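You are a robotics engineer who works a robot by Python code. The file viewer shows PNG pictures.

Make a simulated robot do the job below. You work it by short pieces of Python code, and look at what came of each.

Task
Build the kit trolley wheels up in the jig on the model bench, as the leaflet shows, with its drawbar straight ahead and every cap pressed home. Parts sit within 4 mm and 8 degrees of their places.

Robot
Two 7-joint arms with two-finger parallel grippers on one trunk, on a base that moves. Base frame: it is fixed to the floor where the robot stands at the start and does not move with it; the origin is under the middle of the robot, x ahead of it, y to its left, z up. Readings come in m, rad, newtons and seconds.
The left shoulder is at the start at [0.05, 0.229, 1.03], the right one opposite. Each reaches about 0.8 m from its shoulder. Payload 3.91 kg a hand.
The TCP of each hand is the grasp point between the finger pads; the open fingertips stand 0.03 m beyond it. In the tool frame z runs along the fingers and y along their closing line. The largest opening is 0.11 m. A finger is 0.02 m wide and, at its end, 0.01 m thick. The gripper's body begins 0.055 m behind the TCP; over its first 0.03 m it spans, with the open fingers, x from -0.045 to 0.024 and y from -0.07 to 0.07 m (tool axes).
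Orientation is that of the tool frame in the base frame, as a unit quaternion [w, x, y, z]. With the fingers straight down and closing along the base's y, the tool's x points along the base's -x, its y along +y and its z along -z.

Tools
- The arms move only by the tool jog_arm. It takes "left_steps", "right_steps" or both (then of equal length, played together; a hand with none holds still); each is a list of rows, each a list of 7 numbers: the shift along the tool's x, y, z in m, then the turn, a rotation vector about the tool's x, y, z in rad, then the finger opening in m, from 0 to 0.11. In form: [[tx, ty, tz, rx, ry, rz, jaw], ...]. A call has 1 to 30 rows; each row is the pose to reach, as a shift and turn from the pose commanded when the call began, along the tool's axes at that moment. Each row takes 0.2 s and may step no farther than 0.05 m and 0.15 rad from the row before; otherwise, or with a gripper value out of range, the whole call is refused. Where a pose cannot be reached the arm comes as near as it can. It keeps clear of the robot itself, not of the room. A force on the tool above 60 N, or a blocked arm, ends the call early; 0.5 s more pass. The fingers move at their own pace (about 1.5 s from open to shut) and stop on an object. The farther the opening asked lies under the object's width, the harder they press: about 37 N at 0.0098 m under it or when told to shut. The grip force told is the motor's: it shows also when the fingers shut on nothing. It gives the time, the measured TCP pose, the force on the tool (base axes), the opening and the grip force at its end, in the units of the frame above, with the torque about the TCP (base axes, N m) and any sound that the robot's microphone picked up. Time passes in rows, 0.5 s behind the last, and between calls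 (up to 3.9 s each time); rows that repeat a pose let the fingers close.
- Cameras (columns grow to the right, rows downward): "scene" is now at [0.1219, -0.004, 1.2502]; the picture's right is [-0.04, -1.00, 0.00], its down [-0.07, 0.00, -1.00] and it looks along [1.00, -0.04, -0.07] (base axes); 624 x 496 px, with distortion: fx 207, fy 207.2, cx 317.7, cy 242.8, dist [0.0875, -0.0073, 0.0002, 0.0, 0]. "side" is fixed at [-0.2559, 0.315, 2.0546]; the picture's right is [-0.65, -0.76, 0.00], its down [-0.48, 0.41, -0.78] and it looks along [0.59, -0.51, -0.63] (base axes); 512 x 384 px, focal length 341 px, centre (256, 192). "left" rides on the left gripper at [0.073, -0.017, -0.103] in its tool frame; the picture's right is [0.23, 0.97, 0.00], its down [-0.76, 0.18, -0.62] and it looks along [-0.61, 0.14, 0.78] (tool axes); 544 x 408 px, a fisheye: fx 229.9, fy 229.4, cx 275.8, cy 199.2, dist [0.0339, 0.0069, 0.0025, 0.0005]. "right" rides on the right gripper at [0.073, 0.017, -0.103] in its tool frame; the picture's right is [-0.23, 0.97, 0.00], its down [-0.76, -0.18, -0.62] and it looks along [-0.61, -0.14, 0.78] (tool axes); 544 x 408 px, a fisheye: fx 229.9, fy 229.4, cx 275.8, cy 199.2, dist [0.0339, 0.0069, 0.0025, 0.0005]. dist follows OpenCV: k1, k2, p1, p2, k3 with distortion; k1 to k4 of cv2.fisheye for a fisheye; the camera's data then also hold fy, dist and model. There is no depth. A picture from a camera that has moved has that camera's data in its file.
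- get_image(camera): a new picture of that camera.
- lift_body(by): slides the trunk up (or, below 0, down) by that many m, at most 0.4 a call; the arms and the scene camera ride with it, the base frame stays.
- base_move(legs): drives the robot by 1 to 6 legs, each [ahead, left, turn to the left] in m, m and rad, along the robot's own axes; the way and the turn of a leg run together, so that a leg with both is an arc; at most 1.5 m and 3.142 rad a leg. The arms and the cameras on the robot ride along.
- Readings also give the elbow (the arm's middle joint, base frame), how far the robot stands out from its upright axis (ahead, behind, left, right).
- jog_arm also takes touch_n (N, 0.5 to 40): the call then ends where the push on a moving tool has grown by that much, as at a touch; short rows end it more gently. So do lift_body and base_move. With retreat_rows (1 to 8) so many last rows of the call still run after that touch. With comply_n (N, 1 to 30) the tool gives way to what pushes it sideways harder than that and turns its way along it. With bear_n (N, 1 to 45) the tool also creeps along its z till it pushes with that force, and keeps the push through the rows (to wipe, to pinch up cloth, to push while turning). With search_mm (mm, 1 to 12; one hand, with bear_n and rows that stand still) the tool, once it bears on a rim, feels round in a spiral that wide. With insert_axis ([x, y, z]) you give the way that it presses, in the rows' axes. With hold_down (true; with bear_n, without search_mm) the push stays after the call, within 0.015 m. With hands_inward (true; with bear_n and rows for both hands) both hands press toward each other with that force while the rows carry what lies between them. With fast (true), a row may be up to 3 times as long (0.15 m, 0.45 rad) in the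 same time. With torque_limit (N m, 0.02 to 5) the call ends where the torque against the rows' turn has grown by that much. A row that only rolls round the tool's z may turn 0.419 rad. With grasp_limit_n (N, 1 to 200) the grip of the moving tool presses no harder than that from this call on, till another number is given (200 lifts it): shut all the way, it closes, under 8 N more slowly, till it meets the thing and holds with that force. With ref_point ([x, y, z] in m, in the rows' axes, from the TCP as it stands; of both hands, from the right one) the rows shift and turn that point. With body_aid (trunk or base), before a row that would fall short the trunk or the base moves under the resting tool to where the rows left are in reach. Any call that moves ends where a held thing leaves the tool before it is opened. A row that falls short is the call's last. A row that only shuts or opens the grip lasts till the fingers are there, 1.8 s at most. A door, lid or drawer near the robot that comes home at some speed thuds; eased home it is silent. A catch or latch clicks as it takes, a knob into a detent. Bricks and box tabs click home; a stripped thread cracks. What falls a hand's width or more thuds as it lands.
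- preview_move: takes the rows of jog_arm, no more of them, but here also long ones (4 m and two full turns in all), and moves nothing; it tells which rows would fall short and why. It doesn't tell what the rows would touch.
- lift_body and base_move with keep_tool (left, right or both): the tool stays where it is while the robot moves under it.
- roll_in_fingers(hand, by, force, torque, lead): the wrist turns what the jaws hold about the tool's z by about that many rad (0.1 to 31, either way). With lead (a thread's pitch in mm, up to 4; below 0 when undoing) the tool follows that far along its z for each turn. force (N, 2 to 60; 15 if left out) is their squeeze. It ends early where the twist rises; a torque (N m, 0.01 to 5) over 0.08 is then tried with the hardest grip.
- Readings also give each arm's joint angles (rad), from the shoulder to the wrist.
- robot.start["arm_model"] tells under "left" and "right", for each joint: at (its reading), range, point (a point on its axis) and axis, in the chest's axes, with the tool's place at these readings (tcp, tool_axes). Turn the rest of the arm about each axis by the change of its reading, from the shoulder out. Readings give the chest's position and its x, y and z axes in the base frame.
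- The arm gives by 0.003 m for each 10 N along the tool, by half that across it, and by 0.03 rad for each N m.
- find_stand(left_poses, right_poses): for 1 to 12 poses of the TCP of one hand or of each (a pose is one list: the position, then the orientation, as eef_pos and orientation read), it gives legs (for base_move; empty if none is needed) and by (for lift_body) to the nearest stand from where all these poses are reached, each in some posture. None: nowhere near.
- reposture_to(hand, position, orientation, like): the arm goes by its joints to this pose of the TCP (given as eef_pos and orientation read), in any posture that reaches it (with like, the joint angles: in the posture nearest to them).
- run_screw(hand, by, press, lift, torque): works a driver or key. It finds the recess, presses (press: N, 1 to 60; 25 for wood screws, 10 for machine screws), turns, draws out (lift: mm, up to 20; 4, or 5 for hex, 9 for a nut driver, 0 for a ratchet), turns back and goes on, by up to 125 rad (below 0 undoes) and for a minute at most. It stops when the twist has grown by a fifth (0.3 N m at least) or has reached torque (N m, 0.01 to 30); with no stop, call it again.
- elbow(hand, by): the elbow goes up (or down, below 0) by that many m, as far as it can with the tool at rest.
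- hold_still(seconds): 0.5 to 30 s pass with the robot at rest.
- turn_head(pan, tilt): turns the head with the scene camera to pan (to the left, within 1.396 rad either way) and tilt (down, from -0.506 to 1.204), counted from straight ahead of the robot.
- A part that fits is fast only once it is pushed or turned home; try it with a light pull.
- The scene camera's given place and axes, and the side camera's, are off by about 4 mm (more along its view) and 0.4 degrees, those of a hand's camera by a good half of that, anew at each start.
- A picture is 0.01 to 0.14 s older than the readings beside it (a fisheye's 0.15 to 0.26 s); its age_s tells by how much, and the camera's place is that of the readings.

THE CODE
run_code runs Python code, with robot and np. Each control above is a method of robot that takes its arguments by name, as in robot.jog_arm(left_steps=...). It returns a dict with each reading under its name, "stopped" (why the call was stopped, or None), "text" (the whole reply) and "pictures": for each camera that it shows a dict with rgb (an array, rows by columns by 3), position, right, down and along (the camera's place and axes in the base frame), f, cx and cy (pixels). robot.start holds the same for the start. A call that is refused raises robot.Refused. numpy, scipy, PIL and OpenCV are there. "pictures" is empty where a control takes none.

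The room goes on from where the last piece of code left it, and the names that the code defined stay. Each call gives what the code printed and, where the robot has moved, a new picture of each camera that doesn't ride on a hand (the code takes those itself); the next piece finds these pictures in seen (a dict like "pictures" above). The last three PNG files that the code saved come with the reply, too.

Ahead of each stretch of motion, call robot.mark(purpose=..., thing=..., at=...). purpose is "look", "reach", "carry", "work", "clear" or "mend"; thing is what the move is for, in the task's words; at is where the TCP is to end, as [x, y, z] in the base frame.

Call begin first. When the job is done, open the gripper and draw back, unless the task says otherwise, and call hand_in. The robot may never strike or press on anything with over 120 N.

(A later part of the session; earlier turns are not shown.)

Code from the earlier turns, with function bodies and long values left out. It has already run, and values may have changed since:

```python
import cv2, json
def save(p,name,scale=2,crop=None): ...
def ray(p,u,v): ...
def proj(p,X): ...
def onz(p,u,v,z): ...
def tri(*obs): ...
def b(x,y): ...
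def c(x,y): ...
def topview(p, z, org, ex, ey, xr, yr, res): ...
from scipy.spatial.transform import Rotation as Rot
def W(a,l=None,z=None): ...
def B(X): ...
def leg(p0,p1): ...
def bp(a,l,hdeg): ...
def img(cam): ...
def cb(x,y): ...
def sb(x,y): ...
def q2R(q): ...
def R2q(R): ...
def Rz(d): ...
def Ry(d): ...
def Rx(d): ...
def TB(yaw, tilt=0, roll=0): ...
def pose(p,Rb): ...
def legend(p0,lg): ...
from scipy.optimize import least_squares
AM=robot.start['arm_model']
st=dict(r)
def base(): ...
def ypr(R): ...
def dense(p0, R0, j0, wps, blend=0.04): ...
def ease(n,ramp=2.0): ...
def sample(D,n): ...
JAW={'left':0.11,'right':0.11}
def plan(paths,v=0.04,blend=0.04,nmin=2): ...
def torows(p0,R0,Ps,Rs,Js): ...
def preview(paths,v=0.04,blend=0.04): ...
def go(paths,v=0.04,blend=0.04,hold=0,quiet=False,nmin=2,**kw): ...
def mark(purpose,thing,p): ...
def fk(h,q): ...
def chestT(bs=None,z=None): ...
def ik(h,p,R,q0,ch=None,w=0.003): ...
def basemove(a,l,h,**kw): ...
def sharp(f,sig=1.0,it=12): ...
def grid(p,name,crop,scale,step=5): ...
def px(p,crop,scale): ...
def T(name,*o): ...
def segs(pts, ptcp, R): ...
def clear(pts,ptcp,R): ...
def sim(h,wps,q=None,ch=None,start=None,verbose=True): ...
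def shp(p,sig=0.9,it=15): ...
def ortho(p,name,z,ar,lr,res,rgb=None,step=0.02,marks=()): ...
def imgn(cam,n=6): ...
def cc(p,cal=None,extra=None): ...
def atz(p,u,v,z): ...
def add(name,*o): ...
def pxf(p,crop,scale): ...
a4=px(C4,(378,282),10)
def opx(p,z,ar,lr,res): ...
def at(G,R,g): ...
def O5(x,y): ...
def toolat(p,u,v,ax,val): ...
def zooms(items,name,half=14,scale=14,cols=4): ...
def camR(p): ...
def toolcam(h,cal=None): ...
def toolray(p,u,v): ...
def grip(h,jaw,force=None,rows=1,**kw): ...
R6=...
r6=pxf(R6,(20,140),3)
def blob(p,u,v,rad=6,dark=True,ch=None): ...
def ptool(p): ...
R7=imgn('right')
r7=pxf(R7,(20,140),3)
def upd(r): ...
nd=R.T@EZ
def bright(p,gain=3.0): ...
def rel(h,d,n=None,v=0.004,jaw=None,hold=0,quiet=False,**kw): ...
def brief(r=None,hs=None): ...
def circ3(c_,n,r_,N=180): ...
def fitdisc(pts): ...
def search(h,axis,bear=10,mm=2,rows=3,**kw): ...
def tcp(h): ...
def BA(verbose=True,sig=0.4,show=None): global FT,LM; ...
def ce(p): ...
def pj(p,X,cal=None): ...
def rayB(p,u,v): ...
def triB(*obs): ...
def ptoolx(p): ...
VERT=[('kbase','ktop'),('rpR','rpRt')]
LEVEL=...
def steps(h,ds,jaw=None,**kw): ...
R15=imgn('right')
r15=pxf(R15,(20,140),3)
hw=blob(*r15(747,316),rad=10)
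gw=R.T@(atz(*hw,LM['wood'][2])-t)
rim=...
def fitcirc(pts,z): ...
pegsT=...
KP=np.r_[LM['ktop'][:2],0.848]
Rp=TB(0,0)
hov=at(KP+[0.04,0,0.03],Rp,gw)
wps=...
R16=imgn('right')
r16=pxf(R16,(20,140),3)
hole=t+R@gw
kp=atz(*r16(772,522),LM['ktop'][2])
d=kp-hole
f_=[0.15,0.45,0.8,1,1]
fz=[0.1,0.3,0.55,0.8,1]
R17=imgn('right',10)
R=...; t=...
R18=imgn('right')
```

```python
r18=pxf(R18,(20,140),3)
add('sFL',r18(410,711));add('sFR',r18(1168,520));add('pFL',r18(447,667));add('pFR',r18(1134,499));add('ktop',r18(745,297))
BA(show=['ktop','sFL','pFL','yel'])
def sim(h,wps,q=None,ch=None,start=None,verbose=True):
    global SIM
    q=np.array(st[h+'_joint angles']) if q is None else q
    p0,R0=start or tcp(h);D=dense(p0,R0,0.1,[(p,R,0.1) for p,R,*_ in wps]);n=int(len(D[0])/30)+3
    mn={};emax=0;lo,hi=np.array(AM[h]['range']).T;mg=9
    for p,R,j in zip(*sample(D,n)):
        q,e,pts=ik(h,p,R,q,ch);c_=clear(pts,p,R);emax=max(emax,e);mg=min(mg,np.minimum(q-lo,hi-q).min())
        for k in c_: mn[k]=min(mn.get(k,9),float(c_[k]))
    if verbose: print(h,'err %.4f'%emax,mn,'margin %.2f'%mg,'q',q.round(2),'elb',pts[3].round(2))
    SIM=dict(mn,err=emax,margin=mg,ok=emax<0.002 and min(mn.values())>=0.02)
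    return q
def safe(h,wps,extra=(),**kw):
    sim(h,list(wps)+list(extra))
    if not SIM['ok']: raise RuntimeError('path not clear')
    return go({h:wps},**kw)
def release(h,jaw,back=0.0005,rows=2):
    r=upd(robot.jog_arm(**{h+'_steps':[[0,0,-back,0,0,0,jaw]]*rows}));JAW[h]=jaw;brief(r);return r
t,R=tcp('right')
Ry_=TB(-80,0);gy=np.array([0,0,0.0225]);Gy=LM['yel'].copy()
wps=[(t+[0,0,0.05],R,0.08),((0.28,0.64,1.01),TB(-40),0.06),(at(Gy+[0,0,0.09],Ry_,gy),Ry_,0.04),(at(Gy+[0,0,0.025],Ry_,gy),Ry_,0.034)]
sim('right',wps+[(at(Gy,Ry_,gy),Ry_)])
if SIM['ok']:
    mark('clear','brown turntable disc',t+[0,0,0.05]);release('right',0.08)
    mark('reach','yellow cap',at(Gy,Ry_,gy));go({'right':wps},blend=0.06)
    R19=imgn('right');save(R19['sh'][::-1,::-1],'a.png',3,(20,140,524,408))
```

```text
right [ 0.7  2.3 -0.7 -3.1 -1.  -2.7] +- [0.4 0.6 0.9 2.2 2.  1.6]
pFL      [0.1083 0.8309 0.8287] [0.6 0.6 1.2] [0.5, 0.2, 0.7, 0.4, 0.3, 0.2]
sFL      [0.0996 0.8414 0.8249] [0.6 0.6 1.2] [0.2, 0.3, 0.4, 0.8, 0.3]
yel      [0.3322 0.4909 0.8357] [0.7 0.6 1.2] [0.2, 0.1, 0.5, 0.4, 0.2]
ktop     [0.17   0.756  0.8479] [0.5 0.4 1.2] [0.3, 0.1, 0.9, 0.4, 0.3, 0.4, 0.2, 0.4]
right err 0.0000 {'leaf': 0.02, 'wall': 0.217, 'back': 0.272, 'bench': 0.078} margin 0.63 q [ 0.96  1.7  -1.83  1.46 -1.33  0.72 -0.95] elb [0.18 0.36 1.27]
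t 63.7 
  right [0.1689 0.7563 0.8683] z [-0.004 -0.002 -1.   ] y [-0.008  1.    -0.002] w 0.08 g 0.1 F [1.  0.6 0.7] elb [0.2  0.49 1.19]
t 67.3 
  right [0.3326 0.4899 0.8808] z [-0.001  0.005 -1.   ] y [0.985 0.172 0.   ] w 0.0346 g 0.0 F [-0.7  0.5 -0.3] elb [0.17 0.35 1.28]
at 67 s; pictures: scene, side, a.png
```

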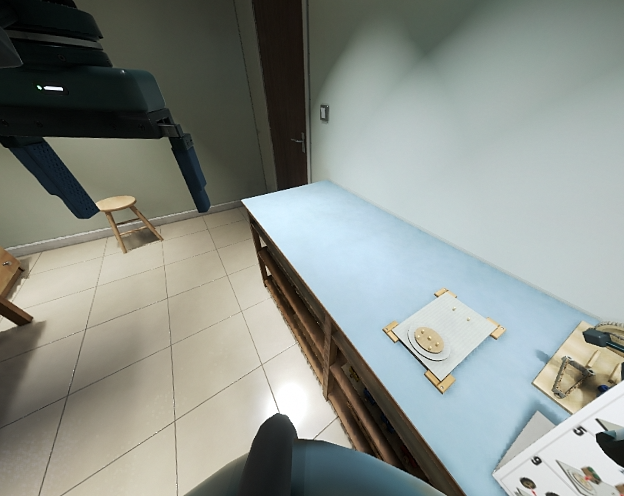

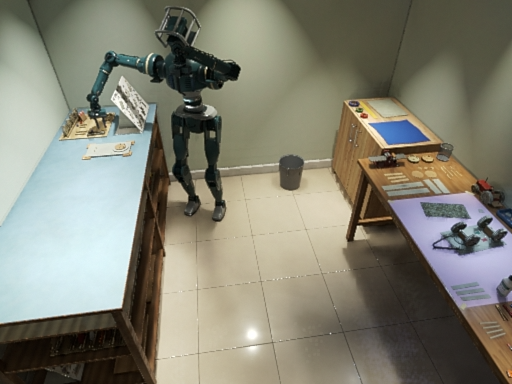

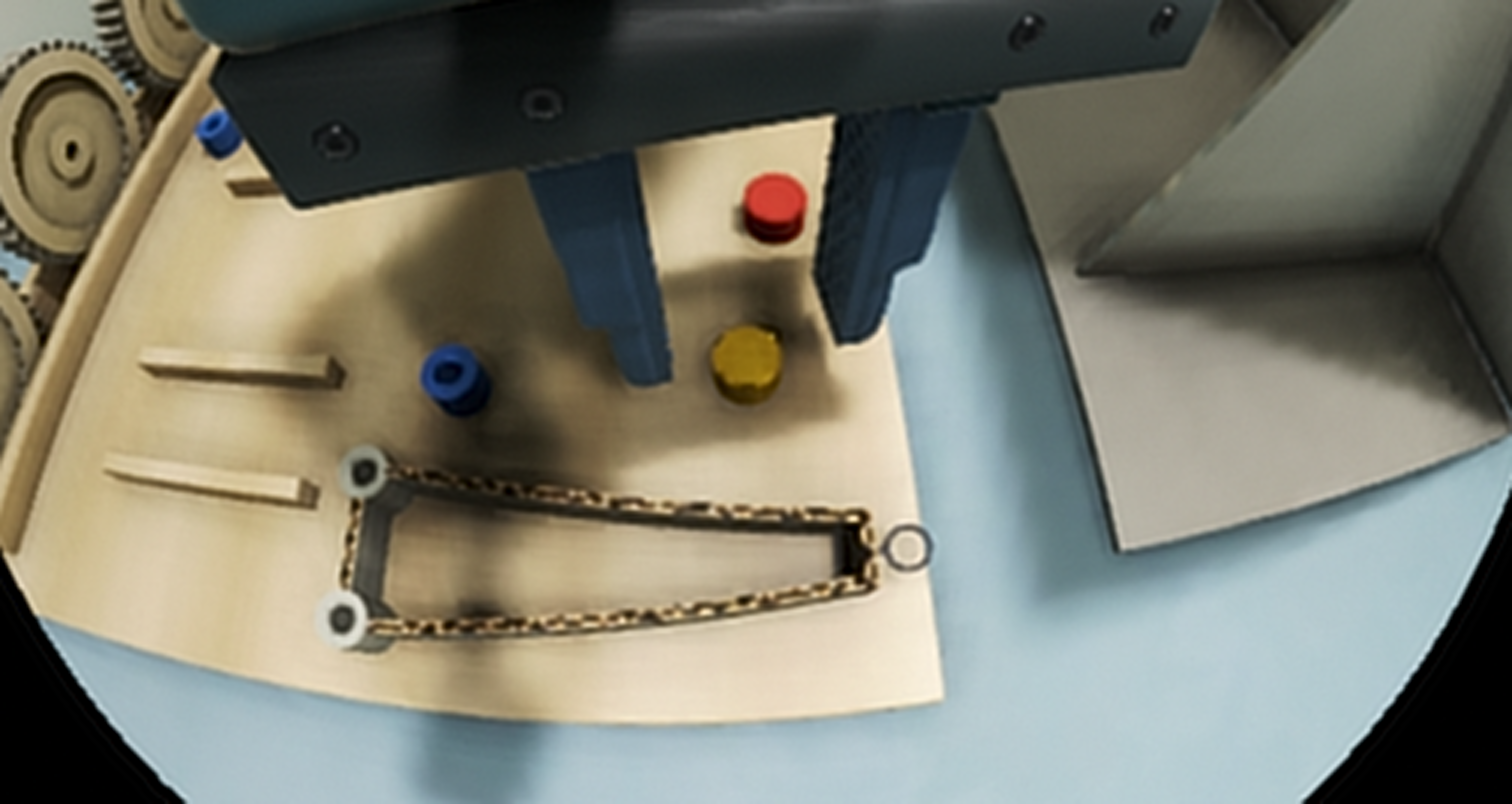

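```python
r19=pxf(R19,(20,140),3)
add('yel',r19(747,354));add('red1',r19(776,198));add('b1',r19(449,372));add('sl1',blob(*r19(342,619),rad=7));add('sl2',blob(*r19(364,471),rad=7));add('w2',r19(71,150));add('b2',r19(215,127))
BA(show=['yel','red1','b1','sl1','sl2'])
t,R=ptoolx(R19);d=np.r_[atz(*r19(747,354),LM['yel'][2])[:2]-t[:2],0];print(t,d)
dz=t[2]-0.8580
r=steps('right',[d*min(1,f*2)+[0,0,-dz*f] for f in (0.15,0.4,0.65,0.85,1)],touch_n=4)
grip('right',0.0,35)
R20=imgn('right');save(R20['sh'][::-1,::-1],'a.png',6,(170,170,400,320))
```

```text
right [ 0.6  2.3 -1.  -3.6 -0.2 -2.4] +- [0.3 0.6 0.9 2.1 1.8 1.6]
sl1      [0.4212 0.5562 0.8416] [0.6 0.5 1.2] [0.1, 0.3, 0.2, 0.2, 0.2]
sl2      [0.421  0.5224 0.8416] [0.6 0.5 1.2] [0.1, 0.1, 0.2, 0.3, 0.2]
b1       [0.4051 0.4946 0.8373] [0.5 0.5 1.1] [0.3, 0.3, 0.5, 0.2, 0.4, 0.2, 0.3]
yel      [0.3321 0.4907 0.8361] [0.5 0.5 1.1] [0.2, 0.2, 0.5, 0.3, 0.3, 0.3]
red1     [0.3212 0.4425 0.8362] [0.5 0.5 1.1] [0.4, 0.3, 0.2, 0.2, 0.3, 0.4]
[0.3326 0.4903 0.8802] [-0.0006  0.0002  0.    ]
t 68.8 
  right [0.3316 0.4909 0.8596] z [-0.001  0.004 -1.   ] y [0.985 0.173 0.   ] w 0.0346 g 0.1 F [0.5 0.3 0.5] elb [0.18 0.36 1.27]
t 69.7 
  right [0.3316 0.491  0.8596] z [-0.002  0.004 -1.   ] y [ 0.985  0.173 -0.001] w 0.0158 g 36.7 F [ 0.1 -0.   0.3] elb [0.18 0.36 1.27]
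at 70 s; pictures: scene, side, a.png
```

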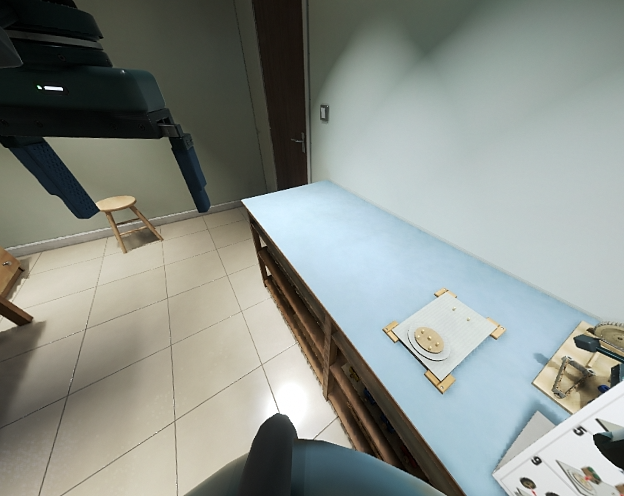

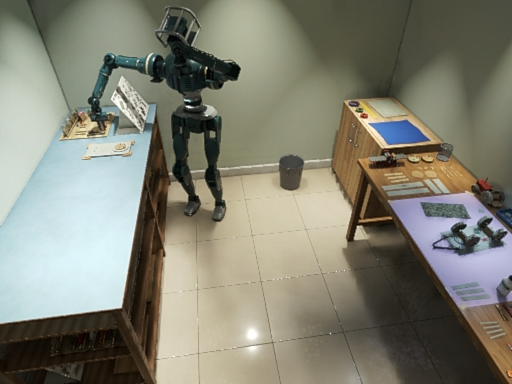

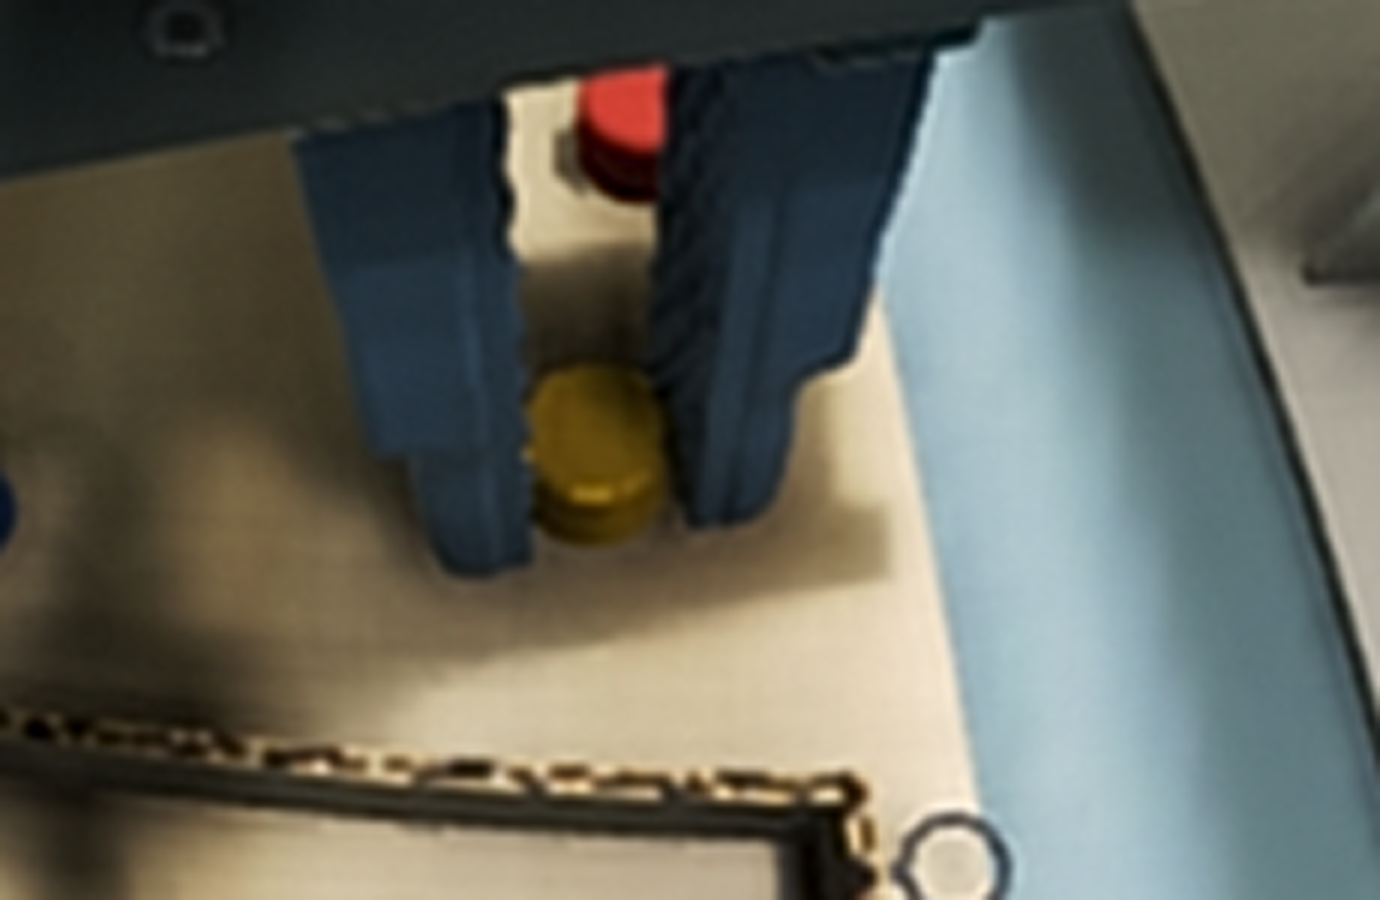

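```python
f20=pxf(R20,(170,170),6)
gy=toolat(*f20(597,428),2,0.0228);print(gy)
gyb=gy+[0,0,0.0098]
KP=LM['ktop'].copy();t,R=tcp('right');Rp=TB(-80,0)
hov=at(KP+[0,-0.004,0.024],Rp,gyb)
wps=[(t+[0,0,0.06],R,0),((0.29,0.63,0.99),Rp,0),(hov+[0.02,-0.01,0.04],Rp,0),(hov,Rp,0)]
mark('carry','yellow cap onto the king pin',at(KP,Rp,gyb))
safe('right',wps,[(at(KP-[0,0,0.01],Rp,gyb),Rp)],blend=0.06)
R21=imgn('right');save(R21['sh'][::-1,::-1],'a.png',3,(20,140,524,408));save(R21['sh'][::-1,::-1],'b.png',8,(200,210,340,320))
```

```text
[-0.0013 -0.0011  0.0228]
right err 0.0000 {'leaf': 0.014, 'wall': 0.229, 'back': 0.272, 'bench': 0.087} margin 0.64 q [ 0.93  1.21 -1.43  1.76 -1.9   1.17  0.01] elb [0.2  0.49 1.18]
Traceback (most recent call last):
  File "code54", line 9, in <module>
    safe('right',wps,[(at(KP-[0,0,0.01],Rp,gyb),Rp)],blend=0.06)
    ~~~~^^^^^^^^^^^^^^^^^^^^^^^^^^^^^^^^^^^^^^^^^^^^^^^^^^^^^^^^
  File "code52", line 18, in safe
    if not SIM['ok']: raise RuntimeError('path not clear')
                      ^^^^^^^^^^^^^^^^^^^^^^^^^^^^^^^^^^^^
RuntimeError: path not clear
at 70 s; pictures: none, as the robot has not moved
```

```python
r=upd(robot.elbow(hand='right',by=0.05));brief(r)
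t,R=tcp('right');wps[0]=(t+[0,0,0.06],R,0)
safe('right',wps,[(at(KP-[0,0,0.01],Rp,gyb),Rp)],blend=0.06)
R21=imgn('right');save(R21['sh'][::-1,::-1],'a.png',3,(20,140,524,408));save(R21['sh'][::-1,::-1],'b.png',8,(200,210,340,320))
```

```text
t 72.6 
  right [0.3316 0.4909 0.8596] z [-0.002  0.003 -1.   ] y [ 0.985  0.173 -0.001] w 0.0158 g 37.0 F [-0.4  0.1  0.4] elb [0.2  0.44 1.31]
right err 0.0031 {'leaf': 0.037, 'wall': 0.338, 'back': 0.272, 'bench': 0.087} margin 0.00 q [-1.15  2.57  0.02  1.77 -1.    0.28 -0.14] elb [0.16 0.66 1.35]
Traceback (most recent call last):
  File "code55", line 4, in <module>
    safe('right',wps,[(at(KP-[0,0,0.01],Rp,gyb),Rp)],blend=0.06)
    ~~~~^^^^^^^^^^^^^^^^^^^^^^^^^^^^^^^^^^^^^^^^^^^^^^^^^^^^^^^^
  File "code52", line 18, in safe
    if not SIM['ok']: raise RuntimeError('path not clear')
                      ^^^^^^^^^^^^^^^^^^^^^^^^^^^^^^^^^^^^
RuntimeError: path not clear
at 73 s; pictures: scene, side
```

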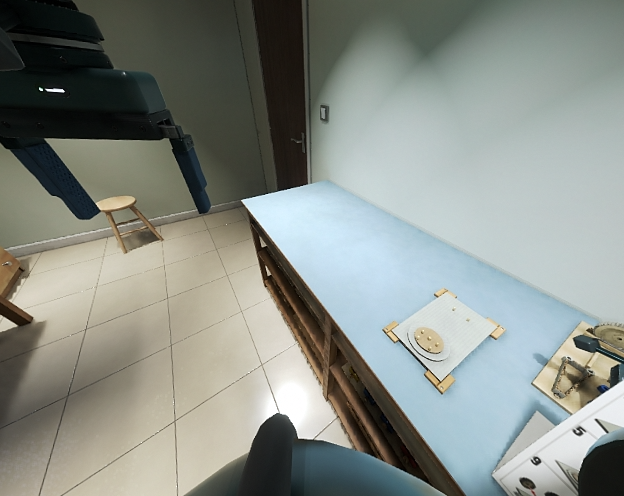

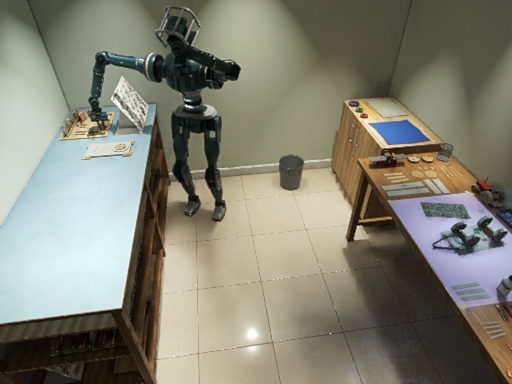

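```python
print(st['right_joint angles'])
q=np.array(st['right_joint angles'])
for p,R,j in zip(*plan({'right':wps},blend=0.06)['right']):
    q,e,pts=ik('right',p,R,q);print(q.round(2),pts[3].round(2),round(e,4))
preview({'right':wps},blend=0.06)
```

```text
[-0.672, 1.881, -0.616, 1.471, -0.634, 0.428, -1.316]
[-0.62  1.91 -0.67  1.49 -0.61  0.43 -1.33] [0.2  0.44 1.33] 0.0
[-0.5   1.98 -0.79  1.55 -0.55  0.45 -1.37] [0.19 0.45 1.35] 0.0
[-0.45  2.07 -0.81  1.62 -0.52  0.46 -1.34] [0.19 0.46 1.38] 0.0
[-0.5   2.16 -0.74  1.69 -0.51  0.46 -1.27] [0.18 0.48 1.39] 0.0
[-0.54  2.24 -0.67  1.73 -0.49  0.47 -1.19] [0.17 0.5  1.41] 0.0
[-0.57  2.33 -0.59  1.77 -0.47  0.48 -1.13] [0.17 0.52 1.42] 0.0
[-0.61  2.4  -0.52  1.8  -0.44  0.48 -1.06] [0.16 0.55 1.43] 0.0
[-0.69  2.47 -0.44  1.83 -0.41  0.43 -0.99] [0.15 0.57 1.43] 0.0
[-0.78  2.54 -0.36  1.86 -0.38  0.37 -0.92] [0.14 0.6  1.43] 0.0
[-0.83  2.57 -0.24  1.87 -0.53  0.36 -0.69] [0.14 0.62 1.42] 0.0001
[-0.91  2.57 -0.12  1.86 -0.75  0.35 -0.43] [0.15 0.63 1.4 ] 0.0001
[-1.    2.57 -0.05  1.85 -0.89  0.33 -0.26] [0.15 0.64 1.38] 0.0001
[-1.04  2.57 -0.03  1.84 -0.95  0.32 -0.2 ] [0.15 0.65 1.38] 0.0
preview 13 rows: every row is in reach
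at 73 s; pictures: scene, side
```

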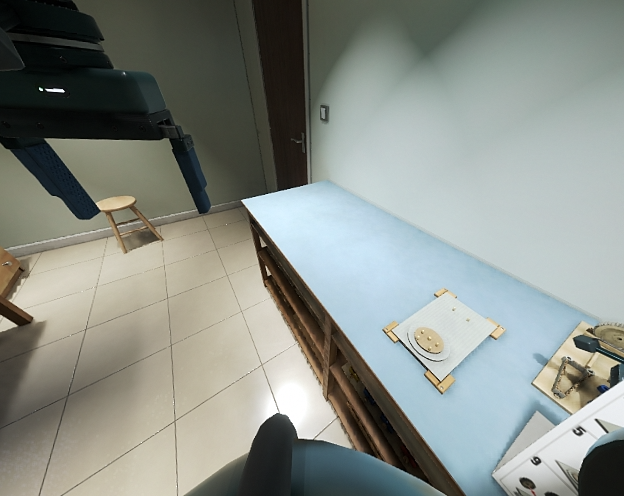

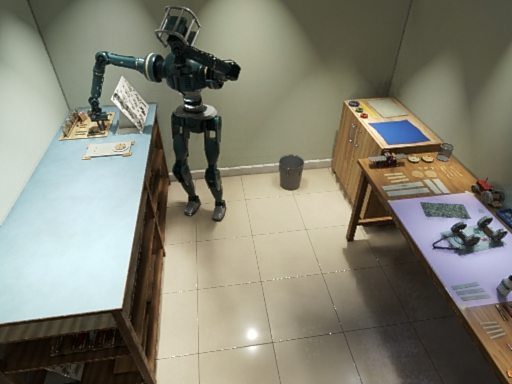

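```python
def ik_elb(h,p,R,q0,ze,ch=None):
    c,Rc=ch or chestT();pl=Rc.T@(p-c);Rl=Rc.T@R;lo,hi=np.array(AM[h]['range']).T
    def f(q):
        t,Rt,pts=fk(h,q);return np.r_[t-pl,0.2*cv2.Rodrigues(Rl.T@Rt)[0].ravel(),0.3*(pts[3][2]+c[2]-ze),0.0003*(q-q0)]
    s=least_squares(f,np.clip(q0,lo+1e-3,hi-1e-3),bounds=(lo,hi));return s.x
t,R=tcp('right');q=np.array(st['right_joint angles'])
for ze in np.arange(1.305,1.225,-0.005):
    q=ik_elb('right',t,R,q,ze)
    if ze<1.28: print(round(ze,3),q.round(2),end=' -> ');sim('right',wps+[(at(KP-[0,0,0.01],Rp,gyb),Rp)],q=q)
print(st['right_elbow'],(chestT()[0]+chestT()[1]@fk('right',st['right_joint angles'])[2][3]))
```

```text
1.275 [ 0.76  1.7  -1.66  1.47 -1.29  0.7  -0.96] -> right err 0.0000 {'leaf': 0.008, 'wall': 0.236, 'back': 0.272, 'bench': 0.087} margin 0.64 q [ 0.82  1.2  -1.3   1.76 -1.92  1.2  -0.  ] elb [0.2  0.48 1.18]
1.27 [ 0.96  1.71 -1.82  1.47 -1.33  0.73 -0.95] -> right err 0.0000 {'leaf': 0.018, 'wall': 0.227, 'back': 0.272, 'bench': 0.087} margin 0.64 q [ 0.98  1.21 -1.49  1.76 -1.89  1.15  0.02] elb [0.2  0.49 1.19]
1.265 [ 1.14  1.72 -1.97  1.47 -1.37  0.76 -0.94] -> right err 0.0000 {'leaf': 0.026, 'wall': 0.22, 'back': 0.272, 'bench': 0.087} margin 0.61 q [ 1.1   1.21 -1.65  1.76 -1.86  1.1   0.03] elb [0.21 0.49 1.2 ]
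1.26 [ 1.29  1.73 -2.09  1.47 -1.4   0.78 -0.94] -> right err 0.0000 {'leaf': 0.033, 'wall': 0.215, 'back': 0.272, 'bench': 0.087} margin 0.50 q [ 1.22  1.2  -1.79  1.76 -1.83  1.06  0.05] elb [0.21 0.5  1.21]
1.255 [ 1.41  1.74 -2.19  1.47 -1.43  0.81 -0.93] -> right err 0.0000 {'leaf': 0.037, 'wall': 0.21, 'back': 0.272, 'bench': 0.087} margin 0.40 q [ 1.3   1.19 -1.9   1.76 -1.81  1.03  0.06] elb [0.21 0.51 1.22]
1.25 [ 1.52  1.76 -2.27  1.47 -1.46  0.83 -0.93] -> right err 0.0000 {'leaf': 0.037, 'wall': 0.206, 'back': 0.272, 'bench': 0.087} margin 0.33 q [ 1.37  1.18 -1.98  1.76 -1.79  1.    0.06] elb [0.21 0.51 1.23]
1.245 [ 1.61  1.77 -2.33  1.47 -1.49  0.85 -0.92] -> right err 0.0000 {'leaf': 0.034, 'wall': 0.203, 'back': 0.272, 'bench': 0.087} margin 0.27 q [ 1.42  1.17 -2.05  1.76 -1.77  0.98  0.07] elb [0.21 0.51 1.23]
1.24 [ 1.69  1.79 -2.38  1.47 -1.52  0.88 -0.92] -> right err 0.0000 {'leaf': 0.031, 'wall': 0.201, 'back': 0.272, 'bench': 0.087} margin 0.22 q [ 1.46  1.16 -2.11  1.76 -1.76  0.96  0.07] elb [0.21 0.52 1.24]
1.235 [ 1.76  1.8  -2.42  1.47 -1.54  0.9  -0.92] -> right err 0.0000 {'leaf': 0.029, 'wall': 0.199, 'back': 0.272, 'bench': 0.087} margin 0.18 q [ 1.5   1.15 -2.15  1.76 -1.75  0.94  0.08] elb [0.21 0.52 1.24]
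1.23 [ 1.82  1.82 -2.45  1.47 -1.57  0.92 -0.92] -> right err 0.0000 {'leaf': 0.026, 'wall': 0.197, 'back': 0.272, 'bench': 0.087} margin 0.15 q [ 1.53  1.15 -2.19  1.76 -1.74  0.93  0.08] elb [0.21 0.52 1.24]
[2.0881, -0.4099, 1.3149] [0.2012 0.442  1.3159]
at 73 s; pictures: none, as the robot has not moved
```

```python
r=upd(robot.elbow(hand='right',by=-0.062));brief(r);print(st['right_joint angles'])
t,R=tcp('right');wps[0]=(t+[0,0,0.06],R,0)
safe('right',wps,[(at(KP-[0,0,0.01],Rp,gyb),Rp)],blend=0.06);print(st['right_joint angles'])
R21=imgn('right');save(R21['sh'][::-1,::-1],'a.png',3,(20,140,524,408));save(R21['sh'][::-1,::-1],'b.png',8,(200,210,340,320))
```

```text
t 76.0 
  right [0.3316 0.4911 0.8593] z [-0.002  0.003 -1.   ] y [ 0.985  0.173 -0.001] w 0.0158 g 37.1 F [-0.2 -0.4 -1.4] elb [0.17 0.35 1.26]
[1.258, 1.724, -2.07, 1.47, -1.395, 0.775, -0.939]
right err 0.0000 {'leaf': 0.032, 'wall': 0.216, 'back': 0.272, 'bench': 0.086} margin 0.52 q [ 1.2   1.2  -1.77  1.76 -1.83  1.07  0.05] elb [0.21 0.5  1.21]
t 79.0 
  right [0.1702 0.7527 0.9036] z [-0.001  0.001 -1.   ] y [ 0.985  0.17  -0.   ] w 0.0158 g 37.3 F [ 0.4 -0.  -0.2] elb [0.21 0.49 1.23]
[1.241, 1.258, -1.738, 1.833, -1.812, 1.136, 0.044]
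at 79 s; pictures: scene, side, a.png, b.png
```

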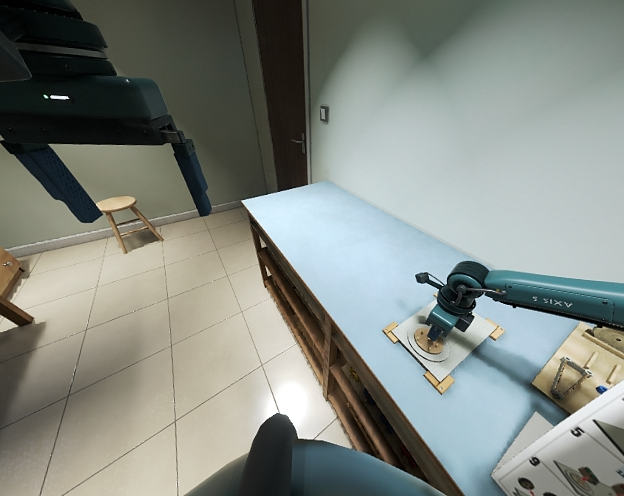

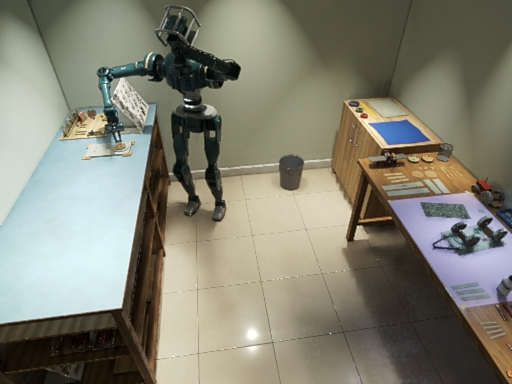

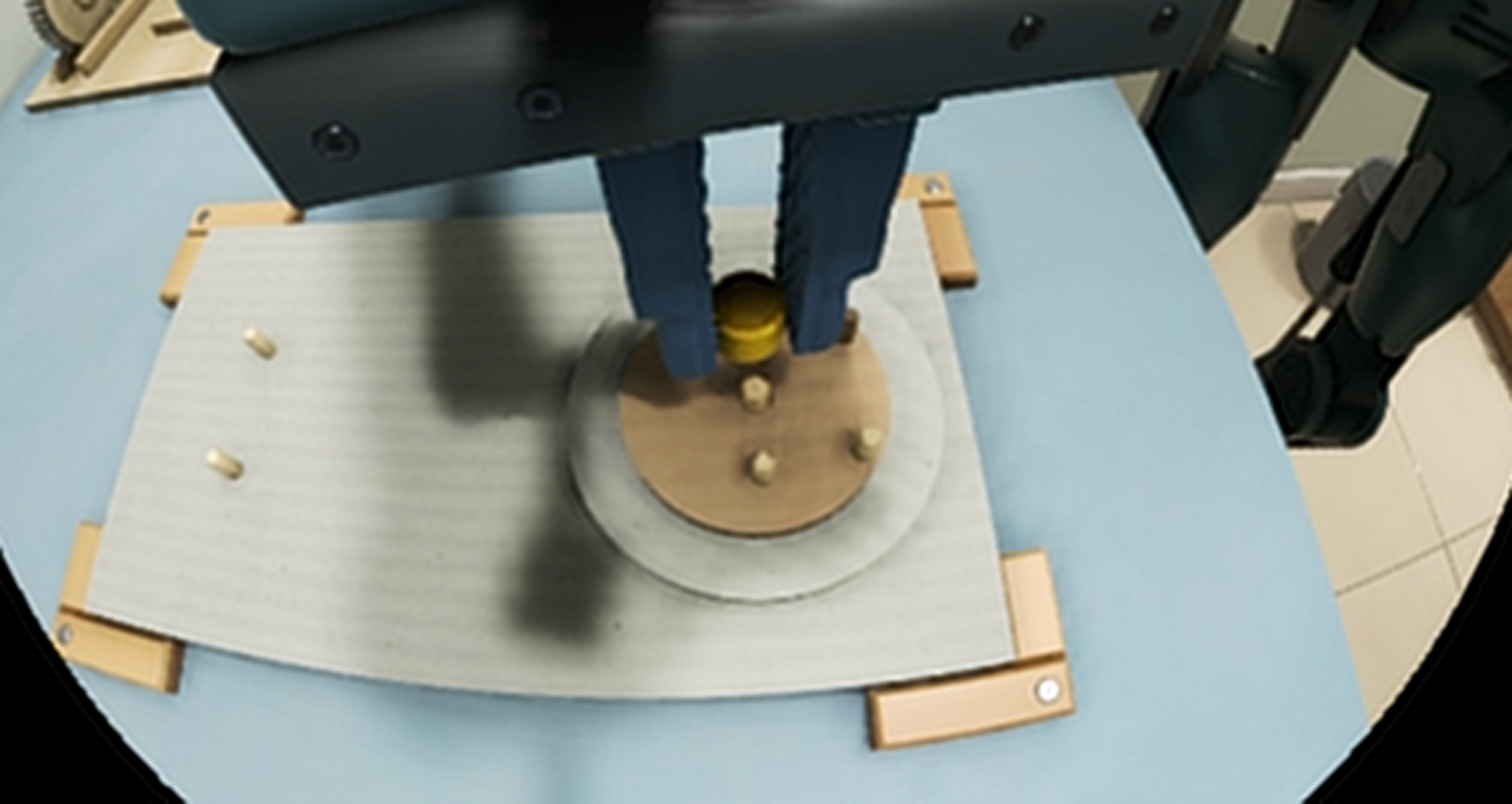

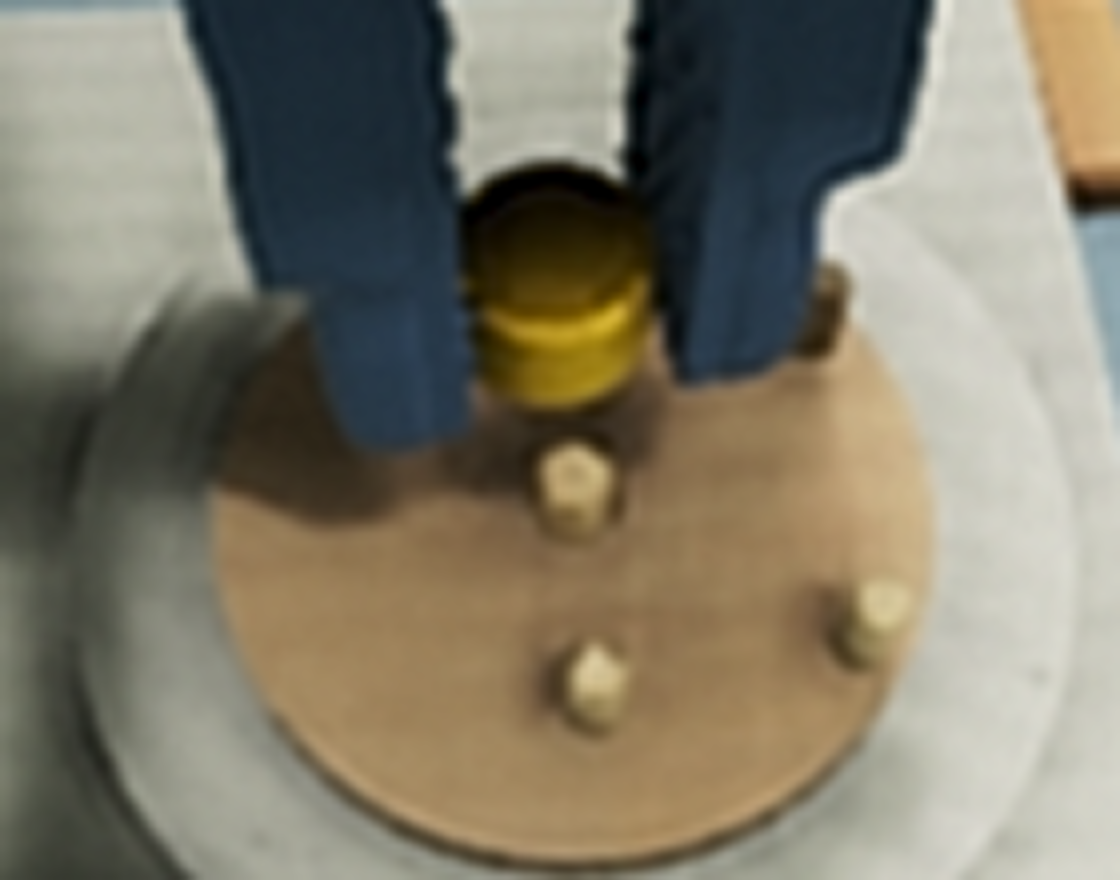

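```python
r21=pxf(R21,(20,140),3);f21=pxf(R21,(200,210),8)
add('ktop',f21(575,474));add('sFL',r21(1047,689));add('sFR',r21(933,185));add('sBR',r21(203,217));add('sBL',r21(64,634))
add('pFL',r21(1017,657));add('pFR',r21(920,200));add('pBR',r21(209,229));add('pBL',r21(84,608))
add('rpR',r21(265,349));add('rpRt',r21(250,333));add('rpL',r21(232,470));add('rpLt',r21(212,456),a4(770,251));VERT.append(('rpL','rpLt'));LEVEL.append(['rpRt','rpLt'])
BA(show=['ktop','kbase','pFL','pFR','pBL','pBR','rpR','rpRt','rpL','rpLt'])
def fitcircB(pts,z):
    X=np.array([atz(*o,z) for o in pts]);A=np.c_[2*X[:,:2],np.ones(len(X))];s=np.linalg.lstsq(A,(X[:,:2]**2).sum(1),rcond=None)[0]
    return s[:2],2*np.sqrt(s[2]+s[:2]@s[:2])
rim=[f21(*xy) for xy in [(213,480),(262,700),(400,815),(580,856),(760,805),(880,680),(937,520),(900,385),(262,355)]]
for z in (0.836,0.838,0.840,0.842): print(z,fitcircB(rim,z))
gy=toolat(*f21(558,250),2,0.0228);print(gy);gyb=gy+[0,0,0.0098]
t,R=ptoolx(R21);kp=atz(*f21(575,474),LM['ktop'][2]);d=kp-(t+R@gyb);print(t,kp,d)
print(atz(*f21(596,665),0.85),atz(*f21(886,602),0.85))
```

```text
right [ 0.6  2.2 -1.6 -4.4 -0.2 -2.8] +- [0.3 0.6 0.8 1.9 1.7 1.4]
pFL      [0.1077 0.8305 0.8293] [0.5 0.5 1.1] [0.6, 0.3, 0.7, 0.3, 0.3, 0.2, 0.1]
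pFR      [0.1072 0.6823 0.8291] [0.4 0.5 1.1] [0.3, 1.1, 0.7, 0.4, 0.4, 0.3, 0.9, 0.6]
pBR      [0.3814 0.682  0.8291] [0.7 0.6 1.1] [0.1, 0.1, 0.4, 0.3, 0.1, 0.2]
kbase    [0.1692 0.7563 0.8293] [0.5 0.4 1.1] [0.2, 0.2, 0.5, 0.3, 0.4]
pBL      [0.3802 0.8301 0.8292] [1.  0.6 1.1] [0.2, 0.9, 0.6, 0.3]
ktop     [0.1693 0.7562 0.8482] [0.4 0.4 1.1] [0.1, 0.8, 0.3, 0.4, 0.4, 0.2, 0.2, 0.3]
rpL      [0.3303 0.7773 0.8293] [0.8 0.5 1.1] [0.2, 0.3, 0.4, 0.1]
rpR      [0.3303 0.7347 0.8294] [0.8 0.5 1.1] [0.2, 0.3, 0.2]
rpRt     [0.3302 0.7347 0.8402] [0.8 0.5 1.2] [0.4, 0.6, 0.3]
rpLt     [0.3303 0.7772 0.8403] [0.8 0.5 1.2] [0.4, 0.3]
0.836 (array([0.1691, 0.7536]), np.float64(0.07382679360668888))
0.838 (array([0.1692, 0.7545]), np.float64(0.07298132940598848))
0.84 (array([0.1693, 0.7553]), np.float64(0.07213586520524924))
0.842 (array([0.1693, 0.7561]), np.float64(0.07129040100454456))
[-0.0014 -0.0012  0.0228]
[0.1717 0.7529 0.905 ] [0.1691 0.7563 0.8482] [-0.0016  0.005  -0.0242]
[0.1685 0.7761 0.85  ] [0.1416 0.7721 0.85  ]
at 79 s; pictures: none, as the robot has not moved
```

```python
rimg=[r21(*xy) for xy in [(569,440),(600,530),(670,583),(760,600),(850,578),(915,515),(943,425),(925,345),(880,295),(585,350)]]
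for z in (0.833,0.835,0.837): print(z,fitcircB(rimg,z))
# edge profile of grey disc in R7 (held): heights below top at near edge
t,R=ptoolx(R7);n=R@nd;hole=t+R@np.array([-0.0005,-0.0005,0.0232]);toward=-(R[:,0]*-1);toward=toward-n*(toward@n);toward/=np.linalg.norm(toward)
zs=np.arange(0.004,-0.012,-0.001);prof=[]
for z in zs:
    v=[]
    for a_ in np.linspace(-25,25,41):
        X=hole+0.052*Rot.from_rotvec(n*np.radians(a_)).apply(toward)+n*z;uv=pj(R7,X)[0]
        v.append(cv2.getRectSubPix(R7['sh'],(1,1),tuple(map(float,uv)))[0,0])
    prof.append(np.mean(v,0))
for z,v in zip(zs,prof): print('%.3f'%z,v.round(0))
zooms([(R6,*r6(1290,395)[1:]),(R7,*r7(750,540)[1:]),(R21,*r21(575,390)[1:])],'a.png',half=24,scale=10)
```

```text
0.833 (array([0.1687, 0.7557]), np.float64(0.10467972290719874))
0.835 (array([0.1688, 0.7565]), np.float64(0.10350117613108158))
0.837 (array([0.1689, 0.7573]), np.float64(0.1023226293549445))
0.004 [181. 182. 169.]
0.003 [183. 183. 171.]
0.002 [188. 189. 177.]
0.001 [189. 189. 177.]
0.000 [160. 158. 144.]
-0.001 [103.  98.  82.]
-0.002 [54. 48. 33.]
-0.003 [34. 27. 14.]
-0.004 [40. 32. 19.]
-0.005 [60. 52. 37.]
-0.006 [76. 69. 55.]
-0.007 [80. 76. 63.]
-0.008 [75. 73. 63.]
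-0.009 [72. 72. 62.]
-0.010 [72. 73. 63.]
-0.011 [73. 74. 65.]
at 79 s; pictures: a.png
```

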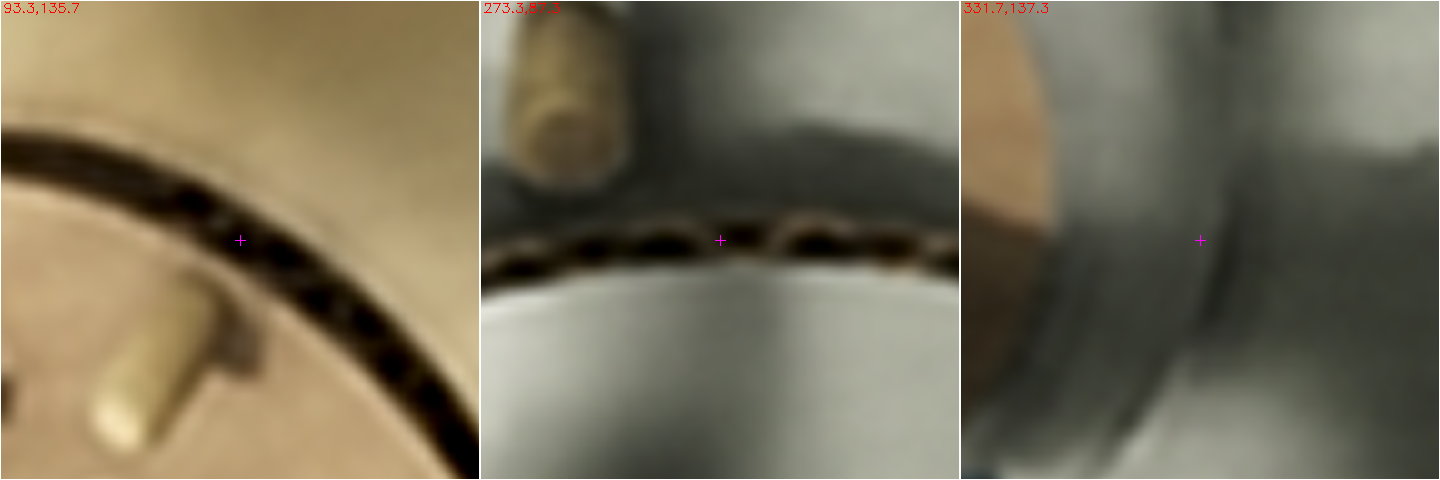

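```python
mark('work','yellow cap: press it home on the king pin',t+d+[0,0,-0.007])
r=steps('right',[d*[1,1,0]*min(1,f*1.8)+[0,0,(d[2]+0.0015)*f] for f in (0.15,0.4,0.65,0.88,1)],touch_n=4)
z0=tcp('right')[0][2]
r=search('right',[0,0,-1],28,2)
t,R=tcp('right');print('cap bottom',t+R@gyb,'sank',z0-t[2])
R22=imgn('right');save(R22['sh'][::-1,::-1],'b.png',8,(200,200,340,310))
```

```text
t 80.5 
  right [0.1692 0.7571 0.8818] z [-0.     0.001 -1.   ] y [ 0.985  0.172 -0.   ] w 0.0158 g 36.8 F [ 0.5  0.7 -0.2] elb [0.21 0.49 1.22]
t 98.2 ['the right tool went since the first touch: [0.0002, -0.0001, 0.0001]']
  right [0.169  0.7572 0.8732] z [ 0.003  0.007 -1.   ] y [0.986 0.166 0.004] w 0.0158 g 36.8 F [2.5 4.2 7. ] elb [0.21 0.5  1.21]
cap bottom [0.1682 0.7559 0.8406] sank 0.008603914771354582
at 98 s; pictures: scene, side, b.png
```

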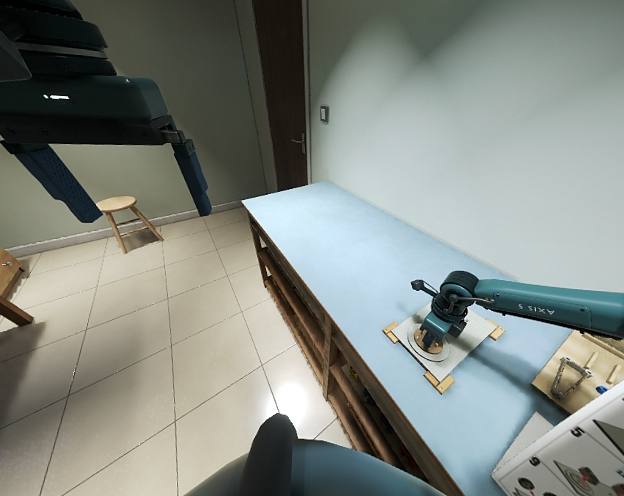

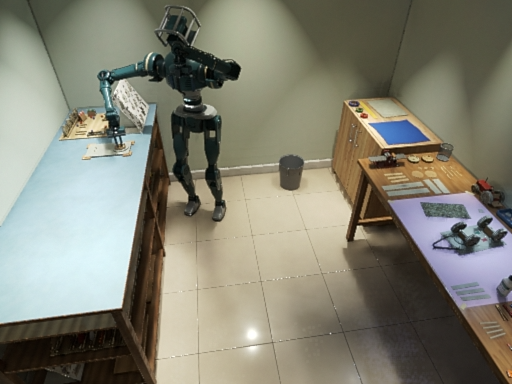

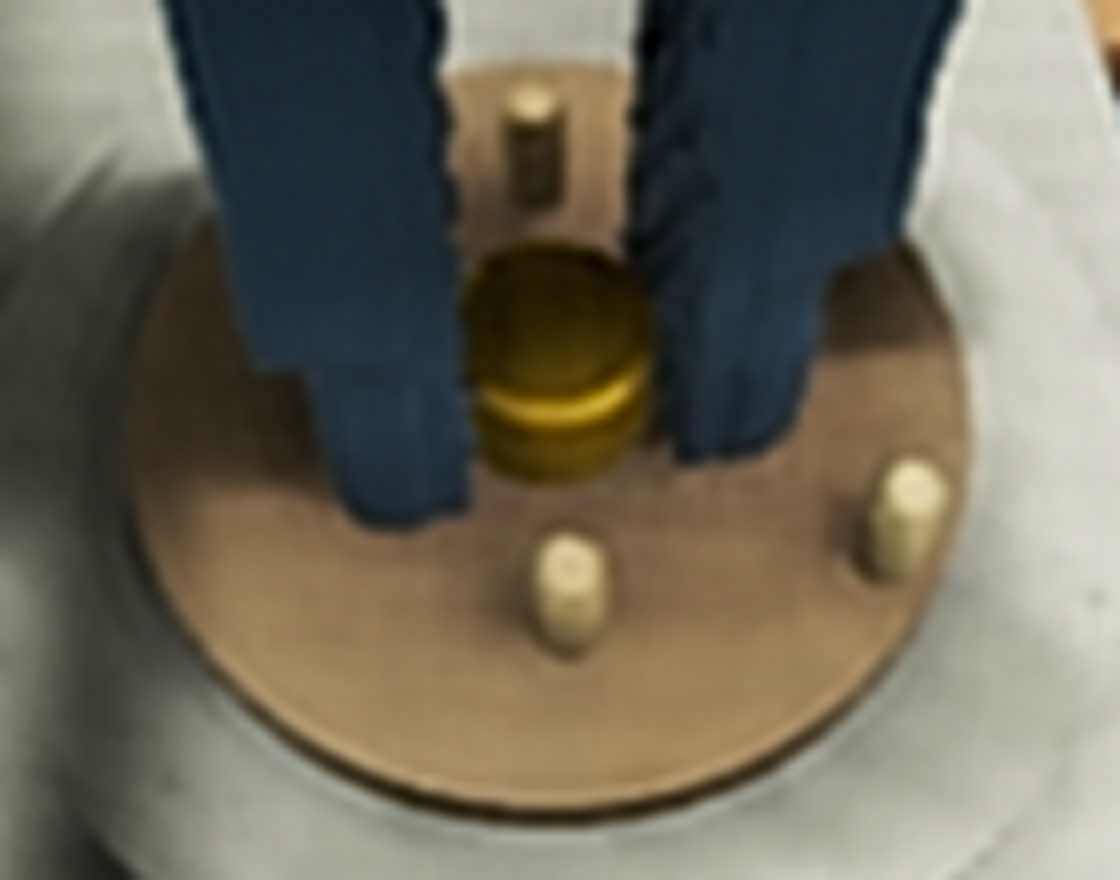

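```python
def press(h,axis,n,rows=5,**kw):
    t,R=tcp(h);ax=[float(x) for x in R.T@np.array(axis,float)]
    r=upd(robot.jog_arm(**{h+'_steps':[[0,0,0,0,0,0,JAW[h]]]*rows},bear_n=n,insert_axis=ax,**kw));brief(r);return r
print(r['text'][-400:])
try:
    r=press('right',[0,0,-1],28,rows=6)
except robot.Refused as e:
    print('refused',e)
t,R=tcp('right');print('cap bottom',t+R@gyb)
R23=imgn('right');save(R23['sh'][::-1,::-1],'b.png',6,(200,200,340,310))
```

```text
e tool's z of: [2.967, -2.967]
the right tool went since the first touch: [0.0002, -0.0001, 0.0001]
trunk travel left (down, up): [-0.482, 0.021]
robot x, y, heading: [1.7115, -0.7975, 2.158]
stands out: [0.484, 0.295, 0.471, 0.574]
chest position: [1.7119, -0.7959, 1.2656]
chest axes: [[-0.5531, 0.8331, 0.0001], [-0.8331, -0.5531, -0.0004], [-0.0003, -0.0002, 1.0]]
head pan, tilt: [-0.148, 0.649]
t 99.7 
  right [0.1686 0.7577 0.8731] z [ 0.002  0.008 -1.   ] y [0.985 0.173 0.003] w 0.0158 g 37.1 F [ 4.1 -0.6 27.7] elb [0.21 0.5  1.21]
cap bottom [0.1678 0.7564 0.8405]
at 100 s; pictures: scene, side, b.png
```

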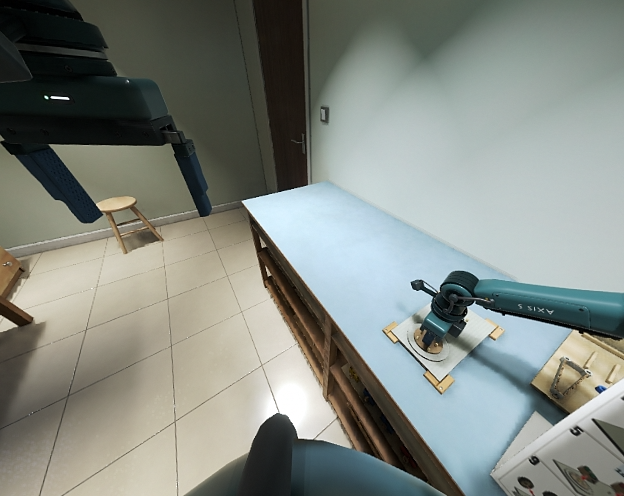

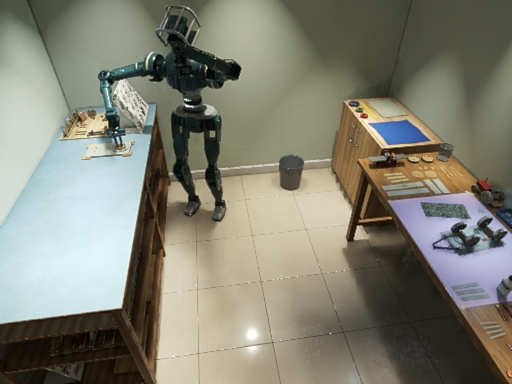

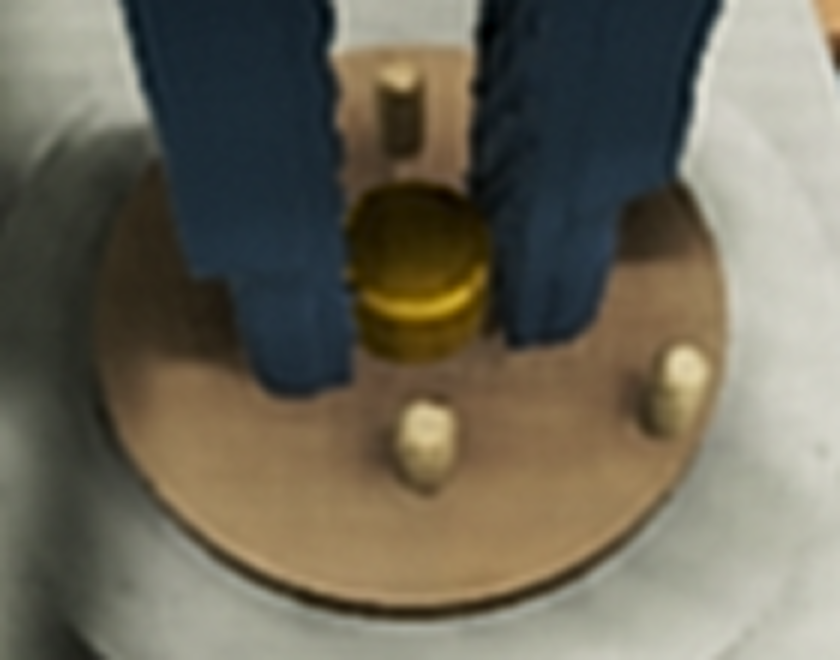

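```python
mark('work','yellow cap: light pull test',t+[0,0,0.003])
r=steps('right',[[0,0,0.0015],[0,0,0.003],[0,0,0.003],[0,0,0.003]])
R24=imgn('right')
def flow(p,q,u,v,h=14):
    a_=cv2.getRectSubPix(cv2.cvtColor(p['f32'],cv2.COLOR_RGB2GRAY),(2*h+1,2*h+1),(float(u),float(v)));b_=cv2.cvtColor(q['f32'],cv2.COLOR_RGB2GRAY)
    M=np.array([[1,0,u-h],[0,1,v-h]],np.float32);cc_,M=cv2.findTransformECC(a_,b_,M,cv2.MOTION_TRANSLATION,(3,60,1e-4),None,1);return (M[:,2]-[u-h,v-h]).round(2),round(cc_,3)
f23=pxf(R23,(200,200),6)
for n,uv in dict(peg=f23(678,390)[1:],cap=f23(420,290)[1:],screw=pj(R23,LM['sFL'])[0],corner=pj(R23,LM['pFL']+[0.07,0,0])[0]).items(): print(n,flow(R23,R24,*uv,h=10))
save(R24['sh'][::-1,::-1],'a.png',2,(20,140,524,408))
```

```text
t 100.5 
  right [0.1687 0.7576 0.8731] z [ 0.     0.008 -1.   ] y [0.985 0.173 0.002] w 0.0158 g 37.0 F [ 2.4  1.6 22.9] elb [0.21 0.5  1.21]
peg (array([ 0.01, -0.02]), 1.0)
cap (array([0.08, 0.01]), 0.999)
screw (array([ 0.11, -0.02]), 0.999)
corner (array([0.45, 0.03]), 1.0)
at 101 s; pictures: scene, side, a.png
```

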